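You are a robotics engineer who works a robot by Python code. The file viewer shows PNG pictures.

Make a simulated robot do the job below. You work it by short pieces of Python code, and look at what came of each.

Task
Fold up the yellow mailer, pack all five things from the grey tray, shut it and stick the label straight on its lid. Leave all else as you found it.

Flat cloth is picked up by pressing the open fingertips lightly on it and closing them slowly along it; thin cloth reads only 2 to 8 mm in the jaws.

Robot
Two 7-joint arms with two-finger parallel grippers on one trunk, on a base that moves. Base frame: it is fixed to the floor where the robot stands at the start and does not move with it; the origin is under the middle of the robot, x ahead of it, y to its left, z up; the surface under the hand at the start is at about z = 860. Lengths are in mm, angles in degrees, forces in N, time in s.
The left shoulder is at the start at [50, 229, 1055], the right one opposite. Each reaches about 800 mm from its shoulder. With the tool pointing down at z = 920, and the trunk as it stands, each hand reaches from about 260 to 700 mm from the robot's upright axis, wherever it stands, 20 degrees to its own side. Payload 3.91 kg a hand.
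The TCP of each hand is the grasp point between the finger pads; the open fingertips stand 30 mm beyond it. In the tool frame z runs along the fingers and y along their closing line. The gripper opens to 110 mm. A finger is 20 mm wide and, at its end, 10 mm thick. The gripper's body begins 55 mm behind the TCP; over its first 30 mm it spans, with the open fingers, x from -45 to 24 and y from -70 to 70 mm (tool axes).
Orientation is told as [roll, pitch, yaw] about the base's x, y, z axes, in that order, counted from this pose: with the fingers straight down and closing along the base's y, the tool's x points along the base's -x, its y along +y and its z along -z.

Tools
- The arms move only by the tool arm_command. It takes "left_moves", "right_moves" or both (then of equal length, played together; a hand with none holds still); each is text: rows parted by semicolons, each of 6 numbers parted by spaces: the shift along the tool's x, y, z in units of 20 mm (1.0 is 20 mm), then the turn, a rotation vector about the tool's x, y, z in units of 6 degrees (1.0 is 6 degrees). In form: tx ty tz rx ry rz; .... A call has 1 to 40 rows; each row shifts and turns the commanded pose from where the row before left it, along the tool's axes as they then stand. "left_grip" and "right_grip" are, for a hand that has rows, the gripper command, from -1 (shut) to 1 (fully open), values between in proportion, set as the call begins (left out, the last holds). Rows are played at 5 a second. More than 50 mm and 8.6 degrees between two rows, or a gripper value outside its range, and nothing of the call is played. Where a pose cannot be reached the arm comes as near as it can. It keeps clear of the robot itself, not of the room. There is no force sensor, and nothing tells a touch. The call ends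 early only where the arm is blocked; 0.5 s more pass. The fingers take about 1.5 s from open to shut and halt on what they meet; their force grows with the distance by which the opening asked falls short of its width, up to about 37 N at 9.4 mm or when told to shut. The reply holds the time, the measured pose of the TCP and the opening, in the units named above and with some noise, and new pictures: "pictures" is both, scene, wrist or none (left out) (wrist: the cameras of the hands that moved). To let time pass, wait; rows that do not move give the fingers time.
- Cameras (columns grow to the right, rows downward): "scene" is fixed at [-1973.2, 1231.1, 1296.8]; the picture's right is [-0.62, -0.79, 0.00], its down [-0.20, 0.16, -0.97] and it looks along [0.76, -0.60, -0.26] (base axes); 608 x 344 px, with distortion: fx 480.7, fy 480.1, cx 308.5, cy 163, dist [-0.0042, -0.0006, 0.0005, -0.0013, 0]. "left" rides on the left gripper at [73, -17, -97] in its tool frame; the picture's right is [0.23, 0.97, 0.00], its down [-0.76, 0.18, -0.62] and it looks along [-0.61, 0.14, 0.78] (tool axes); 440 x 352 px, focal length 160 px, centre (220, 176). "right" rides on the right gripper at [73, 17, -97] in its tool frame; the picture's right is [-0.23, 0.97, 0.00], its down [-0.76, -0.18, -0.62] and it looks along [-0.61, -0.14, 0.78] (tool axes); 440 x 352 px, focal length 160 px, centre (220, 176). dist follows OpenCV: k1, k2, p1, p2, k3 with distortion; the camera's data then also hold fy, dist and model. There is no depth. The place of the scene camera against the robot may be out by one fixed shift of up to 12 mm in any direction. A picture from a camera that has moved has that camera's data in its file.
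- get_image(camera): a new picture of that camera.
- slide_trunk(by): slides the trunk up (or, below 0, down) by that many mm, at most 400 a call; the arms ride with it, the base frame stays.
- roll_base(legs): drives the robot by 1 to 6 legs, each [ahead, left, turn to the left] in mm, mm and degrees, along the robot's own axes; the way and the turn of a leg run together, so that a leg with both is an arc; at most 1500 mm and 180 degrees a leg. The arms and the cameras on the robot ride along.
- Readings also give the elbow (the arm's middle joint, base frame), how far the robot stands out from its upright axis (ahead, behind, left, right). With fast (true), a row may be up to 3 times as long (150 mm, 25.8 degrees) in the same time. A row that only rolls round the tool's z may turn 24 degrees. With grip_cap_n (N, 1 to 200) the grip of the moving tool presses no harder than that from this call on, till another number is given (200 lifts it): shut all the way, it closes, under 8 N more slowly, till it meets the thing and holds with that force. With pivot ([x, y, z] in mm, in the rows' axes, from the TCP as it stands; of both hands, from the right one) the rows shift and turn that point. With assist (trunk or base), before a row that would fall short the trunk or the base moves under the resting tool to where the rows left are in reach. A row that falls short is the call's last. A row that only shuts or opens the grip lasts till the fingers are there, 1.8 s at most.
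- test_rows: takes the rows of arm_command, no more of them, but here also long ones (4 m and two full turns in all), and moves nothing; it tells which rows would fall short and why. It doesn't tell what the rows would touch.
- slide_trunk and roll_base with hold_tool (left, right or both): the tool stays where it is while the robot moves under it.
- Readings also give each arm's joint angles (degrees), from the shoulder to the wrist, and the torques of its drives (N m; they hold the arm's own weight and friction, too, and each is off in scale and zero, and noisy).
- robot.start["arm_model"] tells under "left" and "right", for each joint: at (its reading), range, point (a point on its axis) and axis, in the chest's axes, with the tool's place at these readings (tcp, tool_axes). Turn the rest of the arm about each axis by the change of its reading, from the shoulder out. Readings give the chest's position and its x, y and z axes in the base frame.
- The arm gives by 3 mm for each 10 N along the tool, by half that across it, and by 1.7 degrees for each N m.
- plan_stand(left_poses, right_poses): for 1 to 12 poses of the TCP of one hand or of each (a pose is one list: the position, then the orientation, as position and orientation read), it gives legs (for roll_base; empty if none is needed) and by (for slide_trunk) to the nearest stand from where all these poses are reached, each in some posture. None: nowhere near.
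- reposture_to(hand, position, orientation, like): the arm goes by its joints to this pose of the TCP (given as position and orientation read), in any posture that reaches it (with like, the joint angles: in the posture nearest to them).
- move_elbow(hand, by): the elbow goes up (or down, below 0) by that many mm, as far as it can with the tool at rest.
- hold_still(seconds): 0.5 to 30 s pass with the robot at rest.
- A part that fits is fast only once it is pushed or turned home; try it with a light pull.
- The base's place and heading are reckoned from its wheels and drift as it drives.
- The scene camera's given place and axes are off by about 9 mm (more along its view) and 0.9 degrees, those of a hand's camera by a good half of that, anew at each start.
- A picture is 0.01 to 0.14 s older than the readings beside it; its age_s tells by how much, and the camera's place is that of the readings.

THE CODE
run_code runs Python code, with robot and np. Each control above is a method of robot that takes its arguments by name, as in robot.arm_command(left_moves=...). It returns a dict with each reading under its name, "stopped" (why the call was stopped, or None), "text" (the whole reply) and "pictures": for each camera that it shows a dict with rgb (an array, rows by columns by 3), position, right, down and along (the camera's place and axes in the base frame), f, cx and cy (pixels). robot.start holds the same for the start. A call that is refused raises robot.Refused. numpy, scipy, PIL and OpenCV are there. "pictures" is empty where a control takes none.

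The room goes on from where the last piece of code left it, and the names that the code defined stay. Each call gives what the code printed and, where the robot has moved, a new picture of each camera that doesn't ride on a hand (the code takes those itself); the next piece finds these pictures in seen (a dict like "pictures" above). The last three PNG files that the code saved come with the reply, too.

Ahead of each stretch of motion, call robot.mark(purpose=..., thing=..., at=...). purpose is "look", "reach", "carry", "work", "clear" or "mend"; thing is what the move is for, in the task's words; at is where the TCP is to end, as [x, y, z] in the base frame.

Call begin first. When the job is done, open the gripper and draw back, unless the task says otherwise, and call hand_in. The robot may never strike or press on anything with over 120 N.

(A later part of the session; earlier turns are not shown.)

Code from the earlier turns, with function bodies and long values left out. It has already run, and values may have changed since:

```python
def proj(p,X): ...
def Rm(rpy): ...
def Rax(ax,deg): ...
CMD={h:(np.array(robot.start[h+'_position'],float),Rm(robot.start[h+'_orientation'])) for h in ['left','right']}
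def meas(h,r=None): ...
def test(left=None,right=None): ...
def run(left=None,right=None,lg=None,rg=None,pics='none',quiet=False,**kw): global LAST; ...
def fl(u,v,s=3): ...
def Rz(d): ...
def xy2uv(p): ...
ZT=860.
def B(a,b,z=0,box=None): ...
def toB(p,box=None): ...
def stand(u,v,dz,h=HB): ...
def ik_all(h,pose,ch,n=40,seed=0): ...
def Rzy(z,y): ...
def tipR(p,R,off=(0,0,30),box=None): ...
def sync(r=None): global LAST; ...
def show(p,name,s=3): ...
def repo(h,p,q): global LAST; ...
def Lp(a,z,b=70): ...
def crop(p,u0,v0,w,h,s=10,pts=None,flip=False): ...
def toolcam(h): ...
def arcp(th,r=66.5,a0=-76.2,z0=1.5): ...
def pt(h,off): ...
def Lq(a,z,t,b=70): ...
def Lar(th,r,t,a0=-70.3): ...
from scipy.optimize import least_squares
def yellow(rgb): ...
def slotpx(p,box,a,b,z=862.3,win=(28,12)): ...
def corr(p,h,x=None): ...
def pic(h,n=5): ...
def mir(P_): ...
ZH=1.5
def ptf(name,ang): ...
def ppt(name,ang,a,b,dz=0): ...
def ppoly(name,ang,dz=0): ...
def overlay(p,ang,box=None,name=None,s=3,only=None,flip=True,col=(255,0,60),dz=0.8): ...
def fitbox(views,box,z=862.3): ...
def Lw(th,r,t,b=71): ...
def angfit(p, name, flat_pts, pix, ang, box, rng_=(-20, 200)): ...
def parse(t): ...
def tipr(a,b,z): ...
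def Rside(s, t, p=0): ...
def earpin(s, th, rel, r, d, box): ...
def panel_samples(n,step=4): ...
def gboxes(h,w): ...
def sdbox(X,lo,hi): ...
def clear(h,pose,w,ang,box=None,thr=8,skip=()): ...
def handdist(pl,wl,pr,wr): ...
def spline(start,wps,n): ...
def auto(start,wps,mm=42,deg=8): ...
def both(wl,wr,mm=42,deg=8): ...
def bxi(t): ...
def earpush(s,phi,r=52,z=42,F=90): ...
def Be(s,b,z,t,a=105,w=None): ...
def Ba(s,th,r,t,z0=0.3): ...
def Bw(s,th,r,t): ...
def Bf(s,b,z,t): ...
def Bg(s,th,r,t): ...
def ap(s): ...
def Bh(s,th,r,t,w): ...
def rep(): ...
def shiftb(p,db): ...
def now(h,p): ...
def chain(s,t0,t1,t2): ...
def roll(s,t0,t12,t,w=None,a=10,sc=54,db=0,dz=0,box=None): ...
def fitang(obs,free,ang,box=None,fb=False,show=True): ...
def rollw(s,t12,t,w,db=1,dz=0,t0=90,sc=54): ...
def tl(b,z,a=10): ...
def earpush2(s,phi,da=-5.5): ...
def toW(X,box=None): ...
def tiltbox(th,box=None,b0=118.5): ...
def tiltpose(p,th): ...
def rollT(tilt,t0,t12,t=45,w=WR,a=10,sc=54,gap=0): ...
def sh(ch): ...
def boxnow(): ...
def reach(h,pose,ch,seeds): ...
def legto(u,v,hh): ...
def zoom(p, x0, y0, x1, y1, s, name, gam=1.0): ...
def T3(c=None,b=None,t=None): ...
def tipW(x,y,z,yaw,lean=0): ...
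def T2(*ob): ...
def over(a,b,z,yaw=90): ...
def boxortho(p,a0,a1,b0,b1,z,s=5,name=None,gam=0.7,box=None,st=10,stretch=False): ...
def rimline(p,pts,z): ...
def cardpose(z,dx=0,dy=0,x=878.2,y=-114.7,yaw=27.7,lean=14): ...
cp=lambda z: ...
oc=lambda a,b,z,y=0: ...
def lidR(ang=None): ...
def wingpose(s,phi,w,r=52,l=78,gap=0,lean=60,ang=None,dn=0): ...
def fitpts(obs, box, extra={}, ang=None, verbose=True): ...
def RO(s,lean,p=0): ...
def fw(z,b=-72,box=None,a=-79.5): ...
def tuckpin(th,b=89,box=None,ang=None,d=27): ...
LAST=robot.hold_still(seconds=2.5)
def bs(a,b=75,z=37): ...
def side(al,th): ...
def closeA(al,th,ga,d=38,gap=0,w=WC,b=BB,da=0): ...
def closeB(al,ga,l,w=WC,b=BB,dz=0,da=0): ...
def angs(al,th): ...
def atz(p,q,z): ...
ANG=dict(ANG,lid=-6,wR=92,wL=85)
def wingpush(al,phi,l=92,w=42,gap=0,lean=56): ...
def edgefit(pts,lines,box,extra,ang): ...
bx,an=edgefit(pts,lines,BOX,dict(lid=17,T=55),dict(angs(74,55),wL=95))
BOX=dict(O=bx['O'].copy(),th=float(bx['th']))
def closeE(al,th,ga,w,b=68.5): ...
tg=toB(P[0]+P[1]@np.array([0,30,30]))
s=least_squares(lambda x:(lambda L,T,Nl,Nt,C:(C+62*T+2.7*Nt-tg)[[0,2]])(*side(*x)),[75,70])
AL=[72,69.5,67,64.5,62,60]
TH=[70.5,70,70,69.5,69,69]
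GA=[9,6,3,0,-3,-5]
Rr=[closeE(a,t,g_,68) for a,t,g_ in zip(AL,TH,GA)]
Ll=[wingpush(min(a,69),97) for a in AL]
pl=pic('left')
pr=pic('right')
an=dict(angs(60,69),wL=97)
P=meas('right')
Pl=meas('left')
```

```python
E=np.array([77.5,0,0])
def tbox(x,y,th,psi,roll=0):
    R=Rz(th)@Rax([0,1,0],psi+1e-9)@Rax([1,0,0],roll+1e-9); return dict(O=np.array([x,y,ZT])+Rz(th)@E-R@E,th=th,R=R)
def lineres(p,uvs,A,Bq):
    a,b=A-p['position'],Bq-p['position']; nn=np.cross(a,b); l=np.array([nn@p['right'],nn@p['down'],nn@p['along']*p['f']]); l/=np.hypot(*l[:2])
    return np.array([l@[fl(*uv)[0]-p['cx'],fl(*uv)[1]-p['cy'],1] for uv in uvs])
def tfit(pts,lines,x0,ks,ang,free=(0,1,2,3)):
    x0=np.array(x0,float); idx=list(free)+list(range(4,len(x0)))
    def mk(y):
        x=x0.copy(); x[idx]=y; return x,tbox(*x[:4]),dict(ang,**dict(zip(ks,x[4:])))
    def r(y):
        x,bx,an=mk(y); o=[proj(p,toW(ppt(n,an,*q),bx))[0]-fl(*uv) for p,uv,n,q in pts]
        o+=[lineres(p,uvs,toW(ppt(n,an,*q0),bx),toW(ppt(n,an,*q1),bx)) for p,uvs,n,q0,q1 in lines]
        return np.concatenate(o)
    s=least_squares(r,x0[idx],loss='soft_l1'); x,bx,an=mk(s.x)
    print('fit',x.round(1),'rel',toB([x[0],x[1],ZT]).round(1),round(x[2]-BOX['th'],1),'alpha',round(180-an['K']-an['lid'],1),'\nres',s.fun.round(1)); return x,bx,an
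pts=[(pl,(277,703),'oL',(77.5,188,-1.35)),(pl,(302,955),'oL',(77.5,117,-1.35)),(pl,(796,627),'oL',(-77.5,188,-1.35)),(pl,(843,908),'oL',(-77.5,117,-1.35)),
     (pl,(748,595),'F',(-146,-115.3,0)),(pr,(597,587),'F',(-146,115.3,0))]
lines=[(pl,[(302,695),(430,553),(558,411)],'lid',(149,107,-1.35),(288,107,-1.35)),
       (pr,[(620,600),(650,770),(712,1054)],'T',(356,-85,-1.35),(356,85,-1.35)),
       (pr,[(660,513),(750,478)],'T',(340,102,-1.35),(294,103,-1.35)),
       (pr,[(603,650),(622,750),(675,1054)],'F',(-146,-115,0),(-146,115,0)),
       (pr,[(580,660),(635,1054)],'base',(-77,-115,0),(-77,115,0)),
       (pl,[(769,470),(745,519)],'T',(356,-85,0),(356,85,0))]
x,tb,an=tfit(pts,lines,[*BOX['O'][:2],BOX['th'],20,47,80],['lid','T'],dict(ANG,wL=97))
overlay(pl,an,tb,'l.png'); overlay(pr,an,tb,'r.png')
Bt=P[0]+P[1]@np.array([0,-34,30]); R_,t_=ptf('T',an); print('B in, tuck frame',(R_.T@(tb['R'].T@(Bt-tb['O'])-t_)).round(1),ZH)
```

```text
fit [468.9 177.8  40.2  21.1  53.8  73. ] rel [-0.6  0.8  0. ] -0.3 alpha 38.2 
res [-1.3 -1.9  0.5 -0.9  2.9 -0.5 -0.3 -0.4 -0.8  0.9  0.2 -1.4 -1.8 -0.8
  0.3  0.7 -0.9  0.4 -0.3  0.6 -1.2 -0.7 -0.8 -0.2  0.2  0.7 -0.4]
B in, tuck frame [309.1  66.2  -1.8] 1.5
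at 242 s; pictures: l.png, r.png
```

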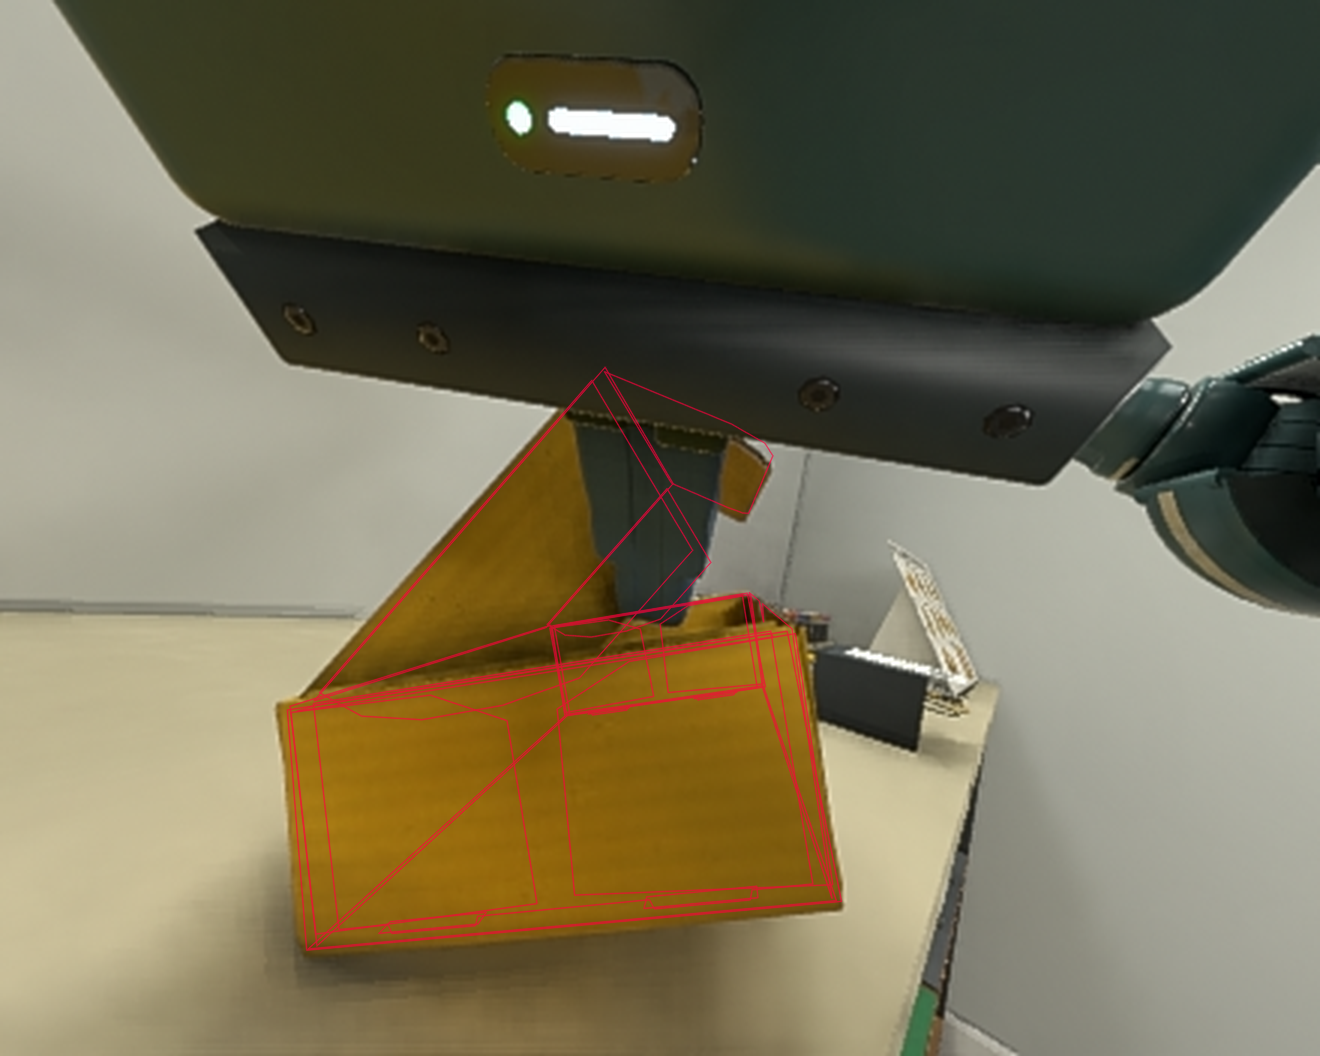

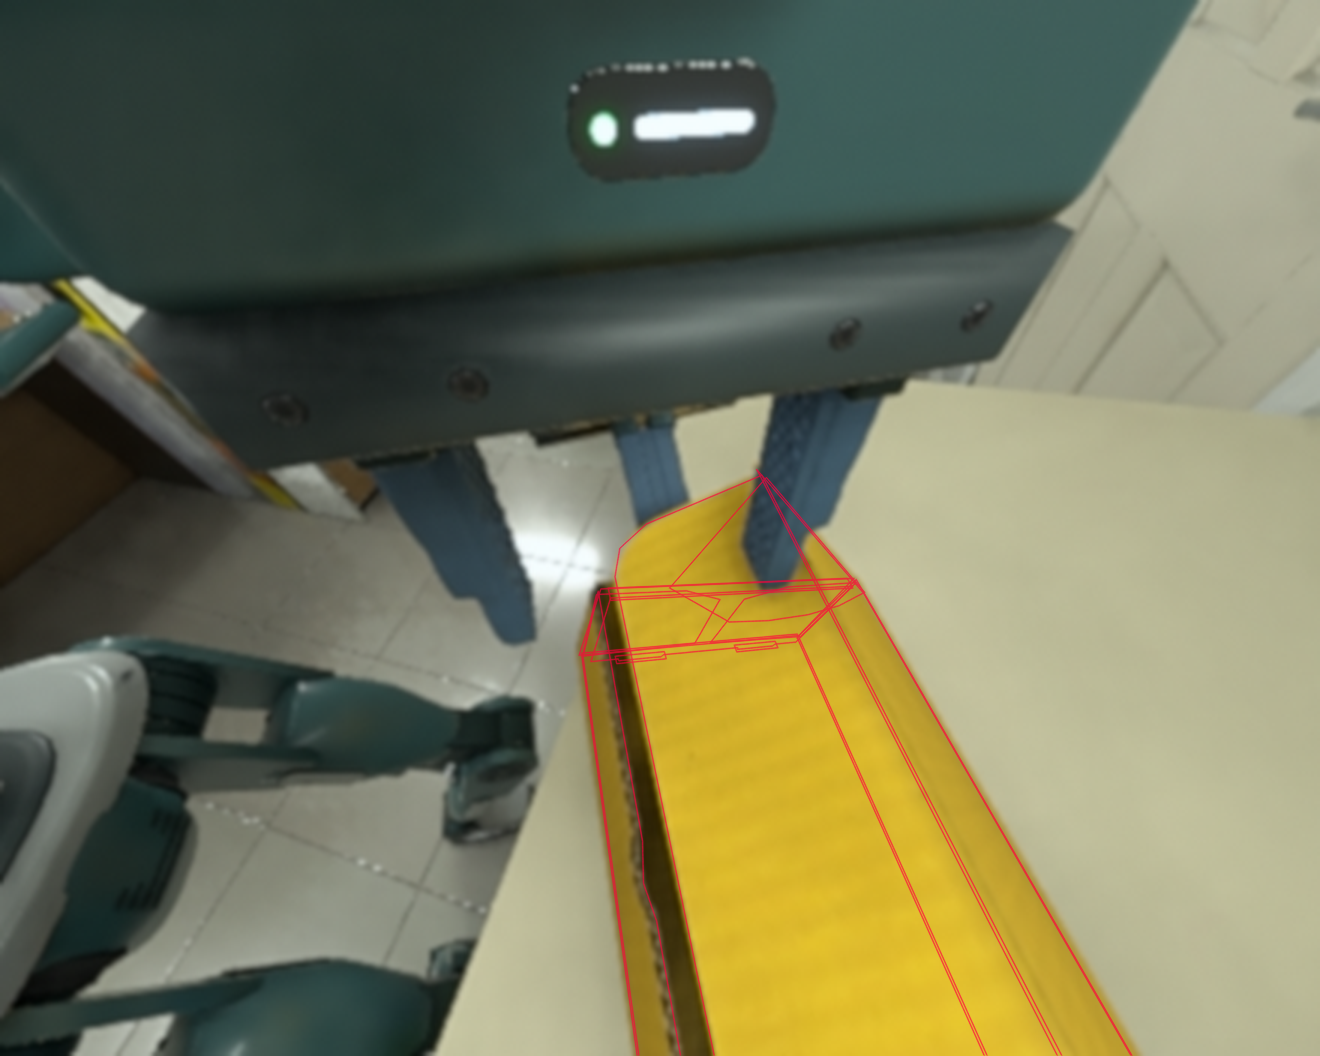

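```python
def Bout(a,z,ga=-5,w=68,b=68.5): return tipR((a,b,z),Rax([0,1,0],-ga)@Rm([0,0,90]),(0,-w/2-10,30))
print('cmd now',toB(CMD['right'][0]+CMD['right'][1]@np.array([0,-44,30])).round(1))
Rr=[Bout(a,z) for a,z in [(19,186),(12,186.3),(5,186.2),(-1,185.8),(-6,185.4),(-11,185),(-15,184.6),(-19,184.2),(-23,183),(-27,181)]]
RL=RO(1,56,0); print((RL@np.array([0,1,0])).round(2),(RL@np.array([1,0,0])).round(2))
yf=10*np.sign((RL@np.array([0,1,0]))[0])*-1   # front side
def lhold(a,b,z): return tipR((a,b,z),RL,(10,yf,30))
c0=toB(CMD['left'][0]+CMD['left'][1]@np.array([10,yf,30])); print(c0.round(1))
Ll=[CMD['left']]+spline(CMD['left'],[lhold(c0[0]+2,c0[1]+11,c0[2]+12),lhold(6,126,158)],6)
for p,q in zip(Rr,Ll+[Ll[-1]]*3): print(round(handdist(q,0,p,68),1),end=' ')
test(Ll+[Ll[-1]]*3,Rr)
robot.mark(purpose='mend',thing='yellow mailer, back down on its base',at=Rr[-1][0].round().tolist())
run(Ll,Rr)
pl=pic('left'); pr=pic('right')
an=dict(angs(47.5,48),wL=90)
overlay(pl,an,BOX,'l.png'); overlay(pr,an,BOX,'r.png')
```

```text
cmd now [ 24.1  68.5 185.3]
[ 1.  0. -0.] [-0.    0.56 -0.83]
[-13.7 113.5 114.7]
59.5 58.3 55.0 50.8 46.3 43.0 43.1 45.1 47.2 49.5 every row is in reach
left t=244.6 [ 387.5  297.8 1044.4] [0.1, -56.0, -49.8] w 0.1 err [-0.2 -0.6  1.3] [ 0.  -0.  -0.2] q [73, 51, -65, 110, 113, -56, -35]
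right t=244.6 [ 370.6  184.1 1076.7] [5.1, -0.1, 130.6] w 67.8 err [-2.9 -1.2  2. ] [0.  0.1 0.1] q [113, 19, -91, 102, 118, -92, -11]
at 245 s; pictures: scene, l.png, r.png
```

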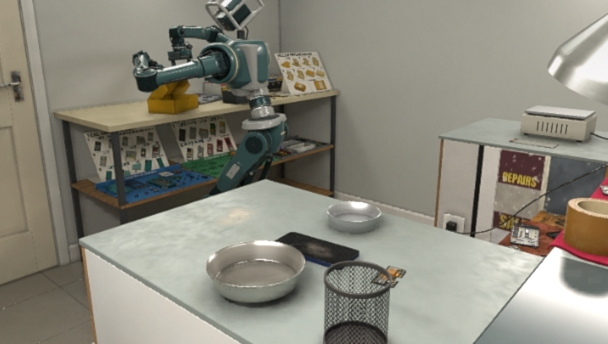

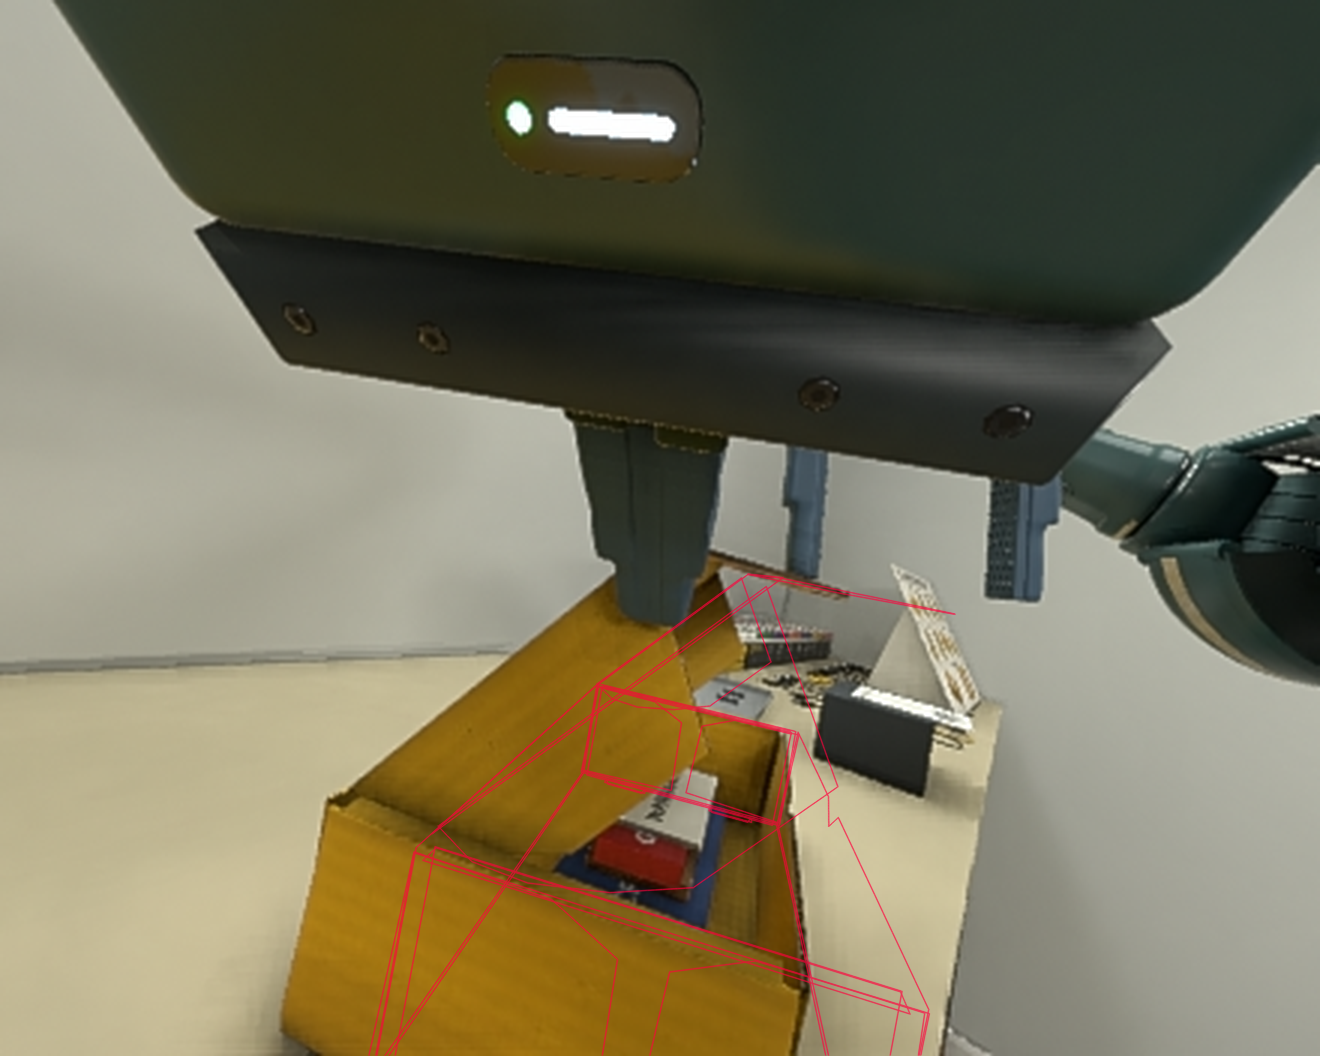

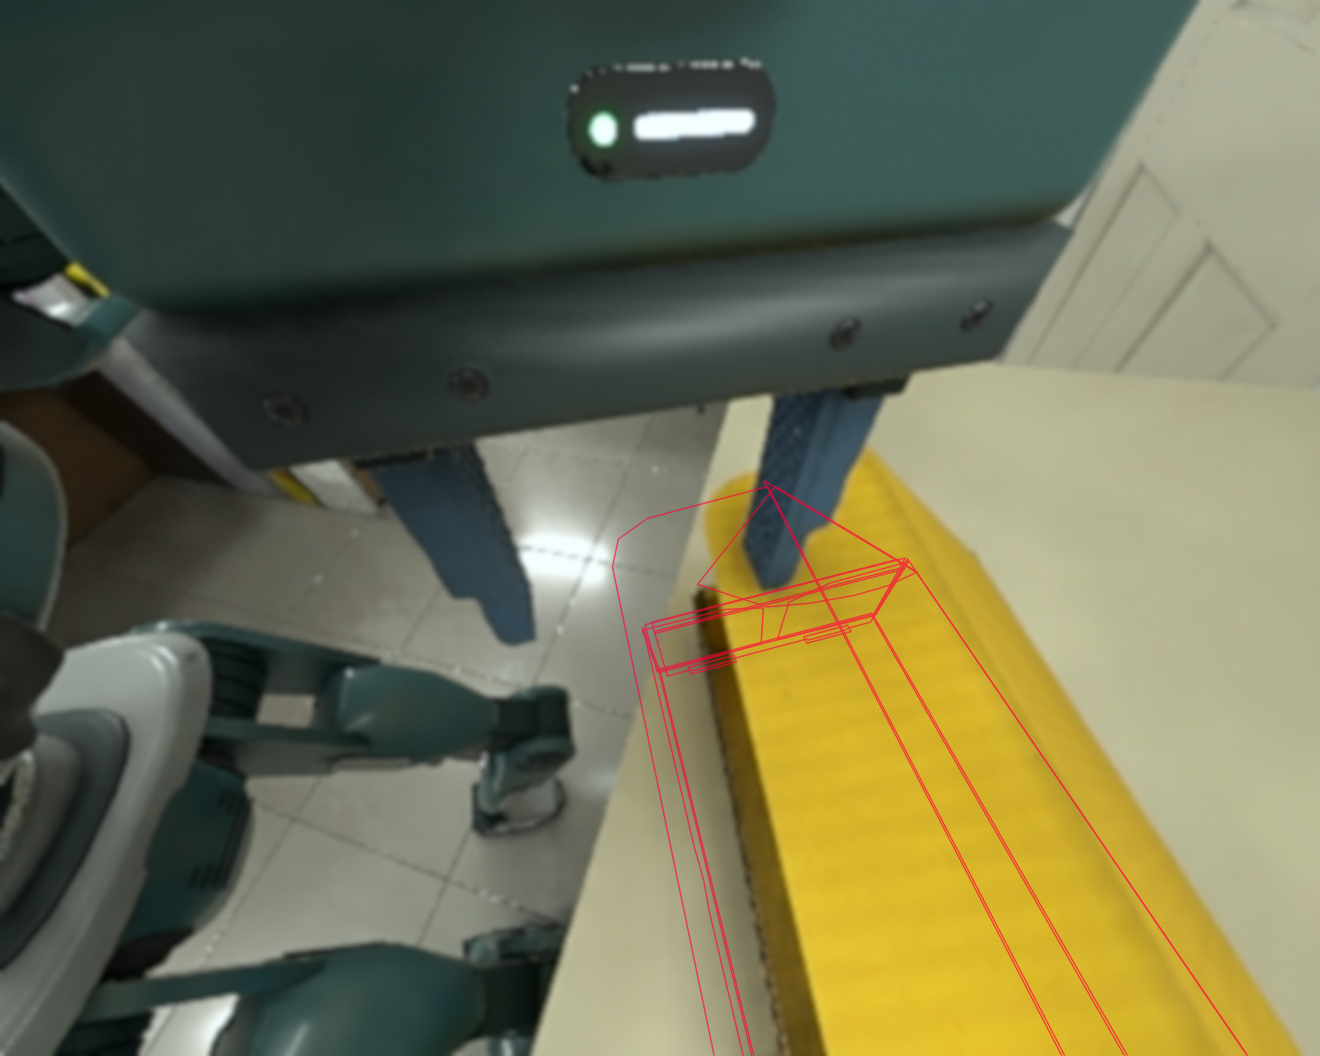

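```python
zoom(pr,640,400,1320,1056,1.7,'r.png',0.9)
zoom(pl,260,500,900,1056,2,'l.png',0.7)
P=meas('right'); Pl=meas('left')
```

```text
at 245 s; pictures: r.png, l.png
```

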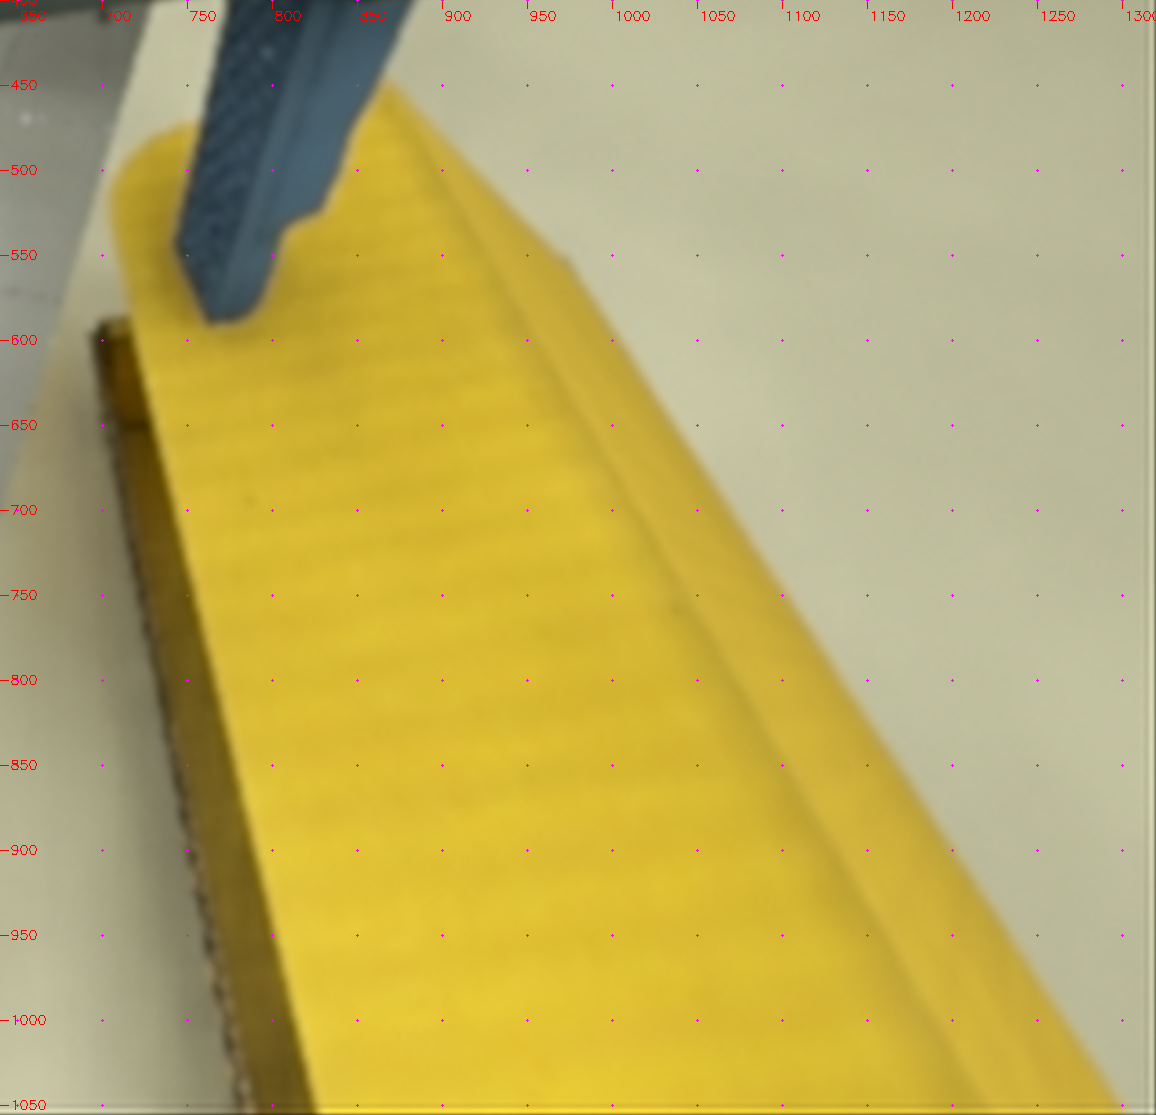

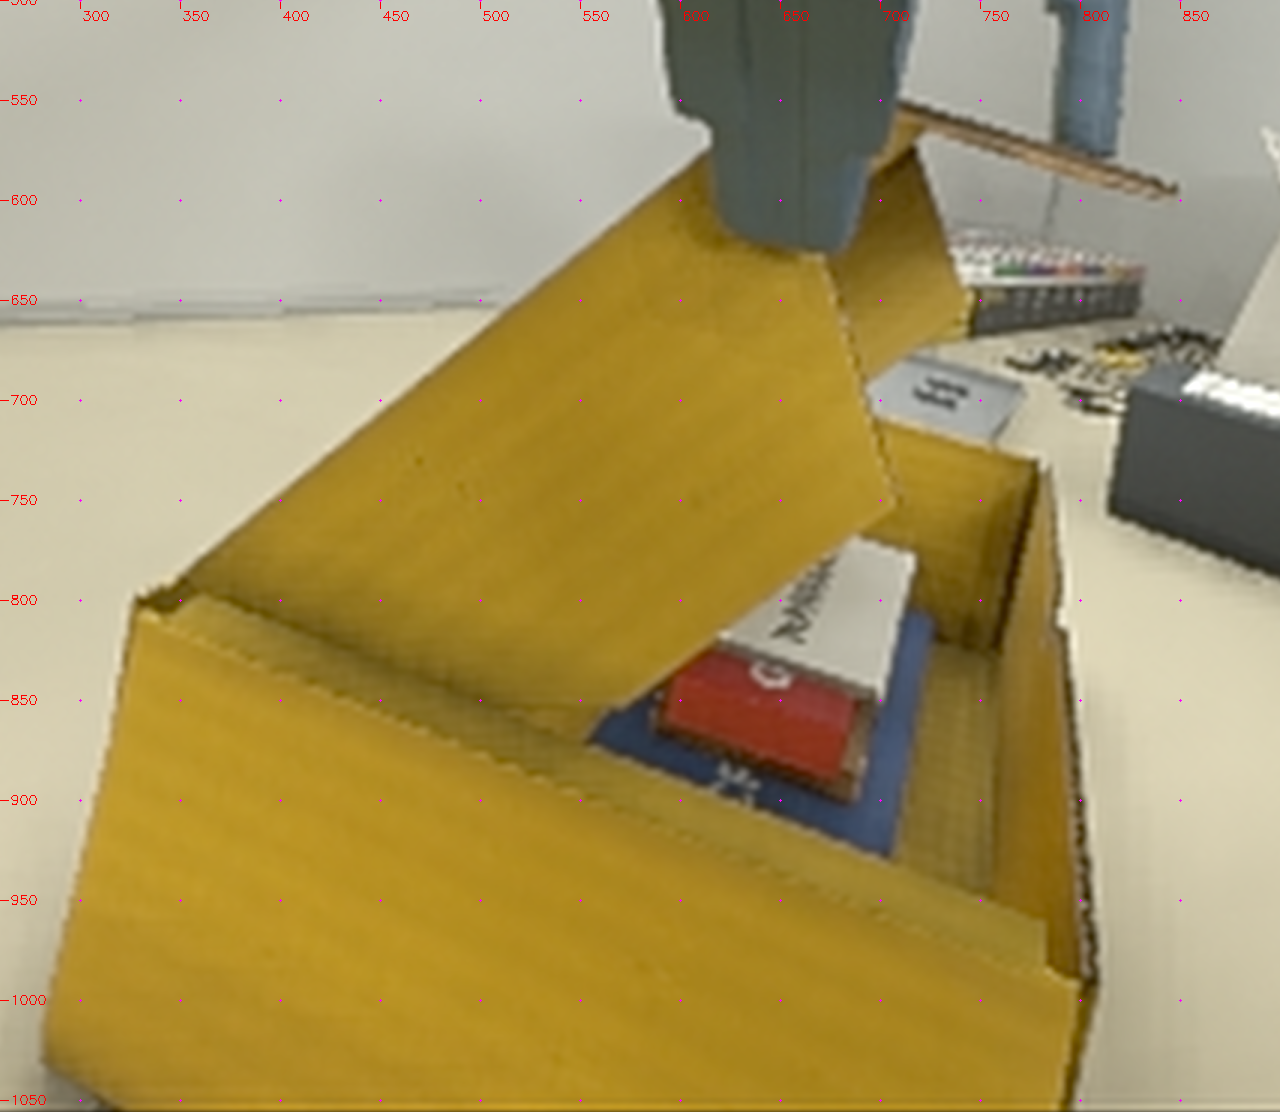

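```python
pts=[(pl,(328,803),'oL',(77.5,188,-1.35)),(pl,(281,1031),'oL',(77.5,117,-1.35)),(pl,(798,992),'oL',(-77.5,188,-1.35)),
     (pl,(781,731),'F',(-146,-115.3,0)),(pr,(698,592),'F',(-146,115.3,0)),(pl,(793,812),'F',(-136,0,0)),(pl,(708,751),'wL',(268,168,-1.35)),(pl,(747,665),'wR',(268,-168,1.35)),(pl,(718,574),'wR',(288,-106,1.35))]
lines=[(pl,[(352,789),(480,680),(612,576)],'lid',(149,107,-1.35),(288,107,-1.35)),
       (pr,[(716,590),(762,800),(826,1054)],'T',(356,-85,-1.35),(356,85,-1.35)),
       (pr,[(945,600),(1070,800),(1220,1050)],'T',(294,-85,-1.35),(294,85,-1.35)),
       (pr,[(1000,595),(1300,1050)],'K',(146.5,-85,-1.35),(146.5,85,-1.35)),
       (pr,[(706,650),(733,800),(783,1050)],'F',(-146,-115,0),(-146,115,0)),
       (pl,[(848,595)],'T',(356,-85,0),(356,85,0)),(pl,[(715,553),(846,594)],'T',(294,100,-1),(356,100,-1))]
o=B(25,0)
x,tb,an=tfit(pts,lines,[o[0],o[1],BOX['th']-7,0,42,55,90,92],['lid','T','wL','wR'],dict(ANG),free=(0,1,2))
bx=dict(O=np.array([x[0],x[1],ZT]),th=x[2])
overlay(pl,an,bx,'l.png'); overlay(pr,an,bx,'r.png')
R_,t_=ptf('T',an)
for nm,off in (('A in',(0,34,30)),('B in',(0,-34,30)),('B out',(0,-44,30))):
    q=toB(P[0]+P[1]@np.array(off),bx); print(nm,q.round(1),(R_.T@(q-t_)-[294,0,ZH]).round(1))
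print('left corner',toB(Pl[0]+Pl[1]@np.array([10,yf,30]),bx).round(1))
print([xy2uv(B(a,b,0,bx)).round() for a in (-77,77) for b in (-118,118)])
```

```text
fit [486.1 193.7  34.3   0.   42.4  55.5  90.  109.7] rel [22.8  1.7  0. ] -6.2 alpha 49.6 
res [-1.1 -2.9  0.2  0.4  0.4 -3.8 -1.9 -1.  -0.3 -1.7  2.  -4.3 -5.3 -0.4
 -0.7  4.1 -1.3  1.7 -1.9 -2.8 -1.6 -3.1 -4.5 -3.6 -2.1  0.9  2.9 -0.6
  0.6 -1.1 -2.  -1.9 -0.7 -0.2  0.5]
A in [-137.2   53.1  189.8] [119.   53.1 -18. ]
B in [-69.9  60.6 183.8] [52.7 60.6 -5.1]
B out [-60.   61.7 182.9] [42.9 61.7 -3.2]
left corner [-30.8 121.3 159.3]
[array([490., -43., 860.]), array([397., 174., 860.]), array([632.,  17., 860.]), array([539., 234., 860.])]
at 245 s; pictures: l.png, r.png
```

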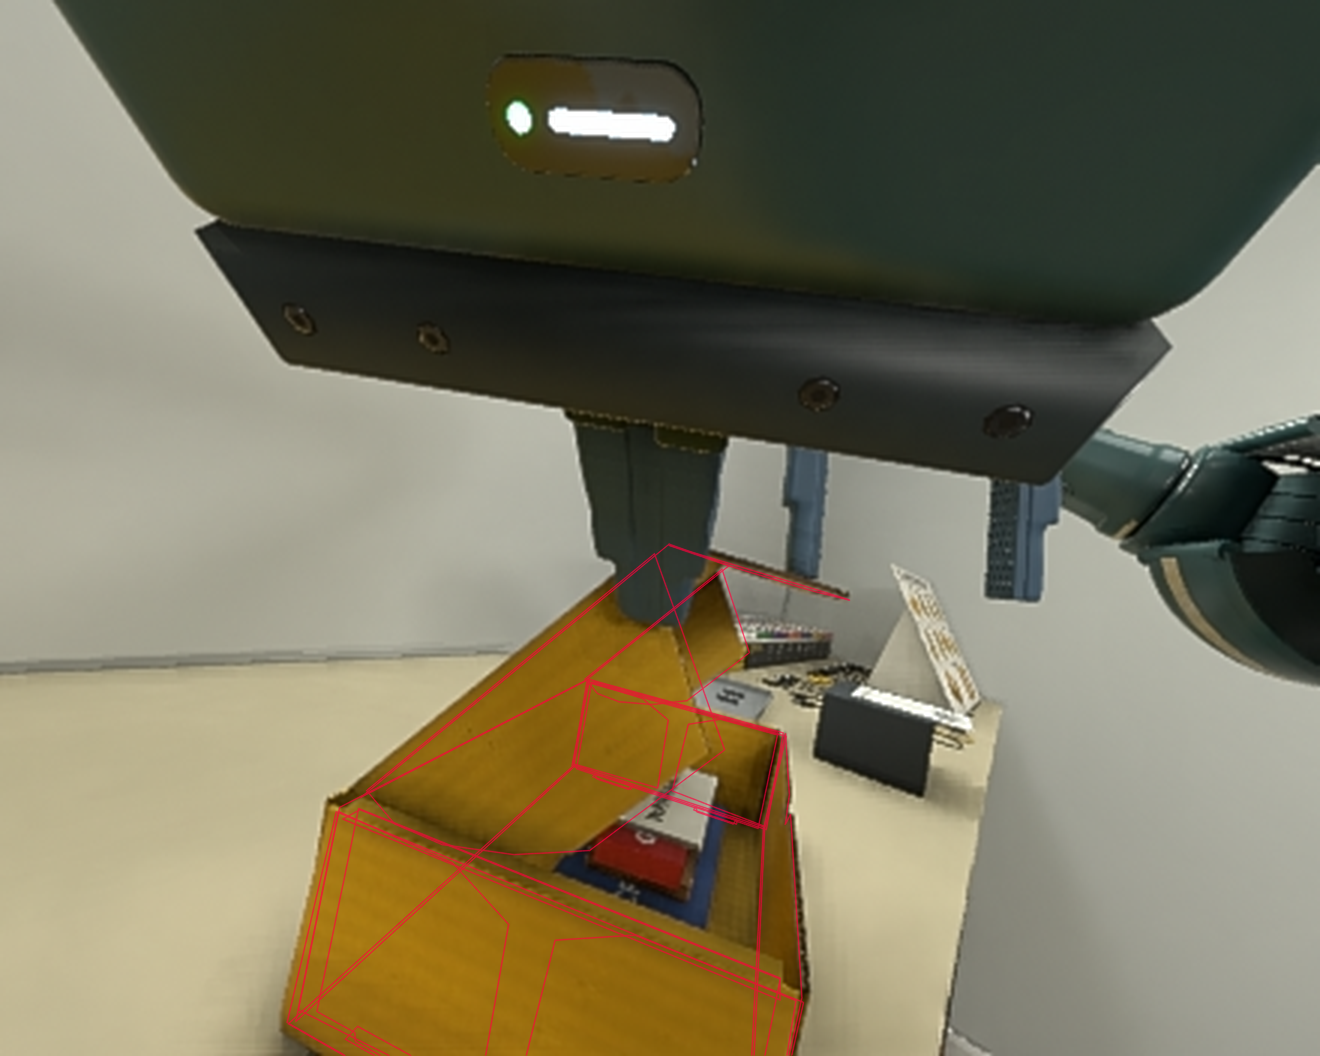

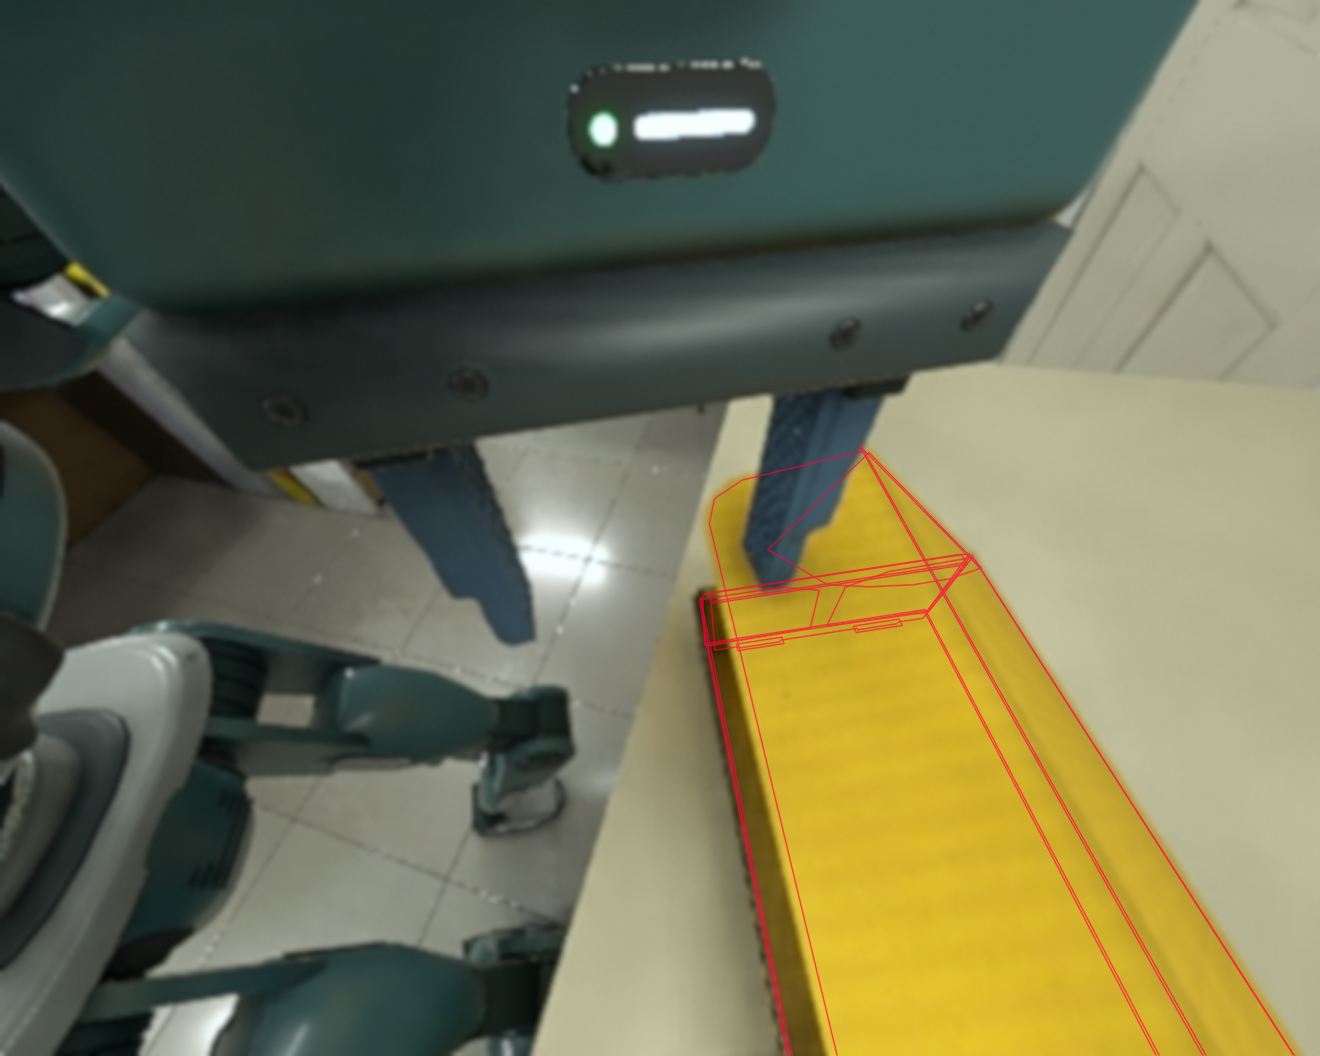

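```python
BOX=dict(O=bx['O'].copy(),th=float(bx['th']))
ANG['wL']=90; ANG['wR']=93
def closeO(al,th,ga,d=42.5,w=68,b=62,yaw=0,da=0,dz=0):
    L,T,Nl,Nt,C=side(al,th)
    return tipR(C+d*T+2.7*Nt+[da,b,dz],Rz(yaw)@Rax([0,1,0],-ga)@Rm([0,0,90]),(0,-w/2-10,30))
p=closeO(49.6,55.5,-5,yaw=6.2); print((p[0]-P[0]).round(1),(p[0]-CMD['right'][0]).round(1))
SEQ=[(48,59,-3,5),(46,64,0,4),(44,70,3,3),(42,77,6,2),(40,84,9,1),(38,91,12,0),(36,97,15,0),(34,101,17,0),(32,103.5,19,0),(30.5,104,20,0)]
Rr=[closeO(a,t,g_,yaw=y) for a,t,g_,y in SEQ]
print('left tip centre',toB(Pl[0]+Pl[1]@np.array([0,0,30])).round(1))
wl=[bs(40,135,160),bs(108,125,105),bs(106,85,58),bs(96.5,75,46)]
Ll=auto(CMD['left'],wl); print(len(Ll))
for q in Ll: print(toB(q[0]+q[1]@np.array([0,0,30])).round(1),clear('left',q,0,angs(49.6,55),thr=8),round(handdist(q,0,CMD['right'],68)))
for (a,t,g_,y),p in zip(SEQ,Rr):
    L,T,Nl,Nt,C=side(a,t); print(a,t,toB(p[0]).round(1),'tucktip',(C+62*T+2.7*Nt).round(1)[[0,2]],clear('right',p,68,angs(a,t),thr=5),clear('left',Ll[-1],0,angs(a,t),thr=5))
n0=len(Ll)-3
Rall=[CMD['right']]*n0+Rr; Lall=Ll+[Ll[-1]]*(len(Rall)-len(Ll))
test(Lall,Rall)
```

```text
[-1.  -0.2 -0.5] [-4.  -1.4  1.4]
left tip centre [-20.3 116.8 167.6]
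7
[  6.  127.3 164.7] [] 60
[ 38.9 134.9 160.2] [] 66
[ 72.3 133.7 144.2] [] 78
[101.2 128.2 115.4] [] 103
[112.7 112.7  87.3] [] 118
[106.2  85.3  58.4] [] 116
[96.5 75.  46. ] [('K', 'f-1', 3.7), ('lid', 'f-1', 3.7), ('eKL', 'f-1', 3.7), ('oL', 'f-1', 4.7), ('wL', 'f-1', 5.4)] 108
48 59 [-105.8   58.3  208.2] tucktip [-82.8 172.2] [('T', 'f-0', 3.0)] [('K', 'f-1', 3.7), ('lid', 'f-1', 3.7), ('eKL', 'f-1', 3.7), ('oL', 'f-1', 4.7)]
46 64 [-110.3   58.9  197.3] tucktip [-85.  161.3] [('T', 'f-0', 3.1)] [('K', 'f-1', 3.7), ('lid', 'f-1', 3.7), ('eKL', 'f-1', 3.7), ('oL', 'f-1', 4.7)]
44 70 [-113.6   59.6  185.7] tucktip [-85.7 149.5] [('T', 'f-0', 3.2)] [('K', 'f-1', 3.7), ('lid', 'f-1', 3.7), ('eKL', 'f-1', 3.7), ('oL', 'f-1', 4.7)]
42 77 [-115.5   60.4  173.6] tucktip [-84.6 137.2] [('T', 'f-0', 3.4)] [('K', 'f-1', 3.7), ('lid', 'f-1', 3.7), ('eKL', 'f-1', 3.7), ('oL', 'f-1', 4.7)]
40 84 [-116.3   61.2  161.8] tucktip [-82.2 125.5] [('T', 'f-0', 3.6)] [('K', 'f-1', 3.7), ('lid', 'f-1', 3.7), ('eKL', 'f-1', 3.7), ('oL', 'f-1', 4.7)]
38 91 [-115.9   62.   150.5] tucktip [-78.4 114.7] [('T', 'f-0', 3.9)] [('K', 'f-1', 3.7), ('lid', 'f-1', 3.7), ('eKL', 'f-1', 3.7), ('oL', 'f-1', 4.7)]
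36 97 [-115.3   62.   140.2] tucktip [-74.4 105.6] [('T', 'f-0', 4.0)] [('K', 'f-1', 3.7), ('lid', 'f-1', 3.7), ('eKL', 'f-1', 3.7), ('oL', 'f-1', 4.7)]
34 101 [-114.9   62.   132. ] tucktip [-71.7  98.3] [('T', 'f-0', 4.1)] [('K', 'f-1', 3.7), ('lid', 'f-1', 3.7), ('eKL', 'f-1', 3.7), ('oL', 'f-1', 4.7)]
32 103.5 [-115.2   62.   124.6] tucktip [-70.  92.] [('T', 'f-0', 4.1)] [('K', 'f-1', 3.7), ('lid', 'f-1', 3.7), ('eKL', 'f-1', 3.7), ('oL', 'f-1', 4.7)]
30.5 104 [-116.1   62.   119.8] tucktip [-70.  88.] [('T', 'f-0', 4.2)] [('K', 'f-1', 3.7), ('lid', 'f-1', 3.7), ('eKL', 'f-1', 3.7), ('oL', 'f-1', 4.7)]
every row is in reach
at 245 s; pictures: scene
```

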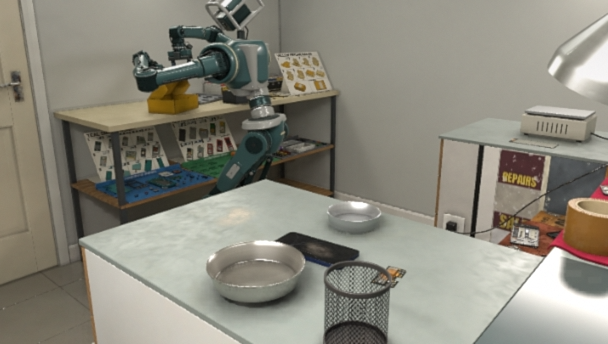

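```python
wl[-1]=bs(95,75,46); Ll=auto(CMD['left'],wl); n0=len(Ll)-3
Rall=[CMD['right']]*n0+Rr; Lall=Ll+[Ll[-1]]*(len(Rall)-len(Ll))
robot.mark(purpose='work',thing='tuck flap of the yellow mailer lid',at=Rr[-1][0].round().tolist())
run(Lall,Rall)
pl=pic('left'); pr=pic('right')
an=angs(30.5,104)
overlay(pl,an,BOX,'l.png'); overlay(pr,an,BOX,'r.png')
```

```text
left t=247.8 [509.8 330.9 925.4] [-3.5, -51.7, -53.2] w 0.1 err [0.1 1.8 0.9] [ 0.1  0.3 -0.2] q [69, 25, -69, 67, 113, -65, -62]
right t=247.8 [354.4 178.1 981.1] [-20.1, -0.2, 124.6] w 67.5 err [-0.9 -1.5  1.3] [0.2 0.  0.3] q [114, 15, -104, 125, 85, -78, 22]
at 248 s; pictures: scene, l.png, r.png
```

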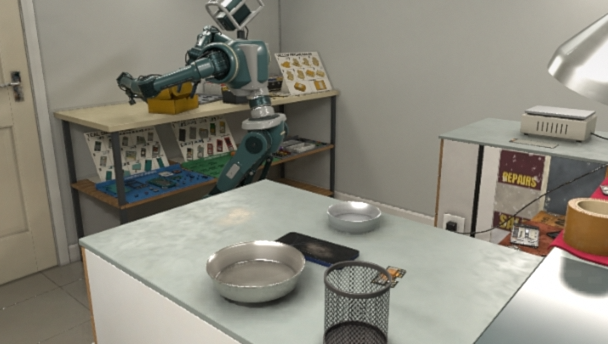

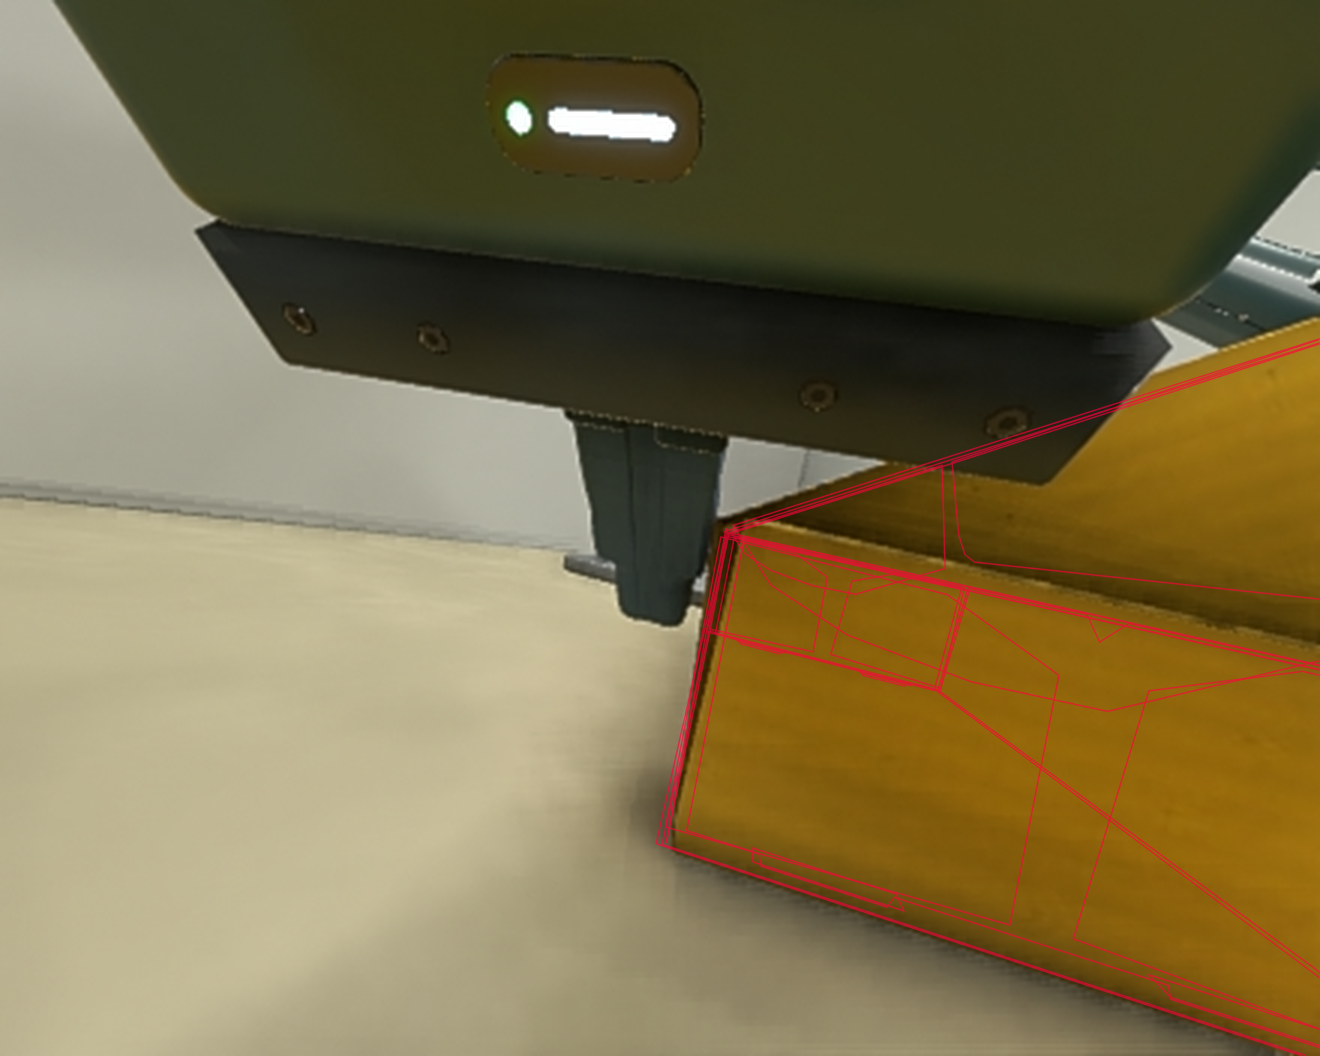

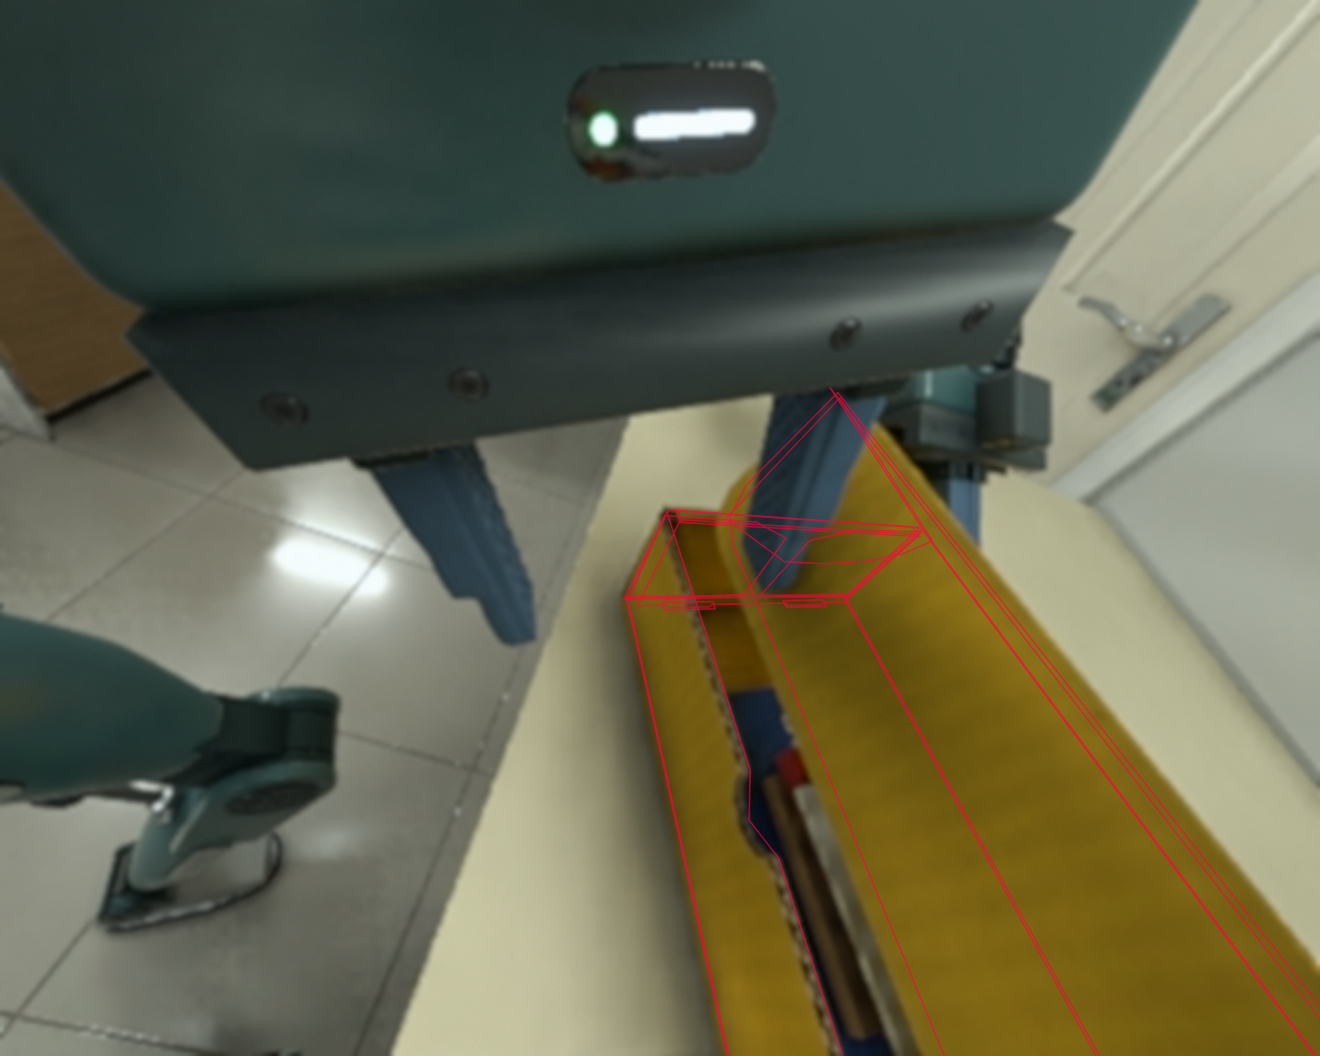

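```python
zoom(pr,600,400,1320,1056,1.6,'r.png',0.7)
zoom(pl,620,280,1320,900,1.6,'l.png',0.7)
P=meas('right'); Pl=meas('left')
```

```text
at 248 s; pictures: r.png, l.png
```

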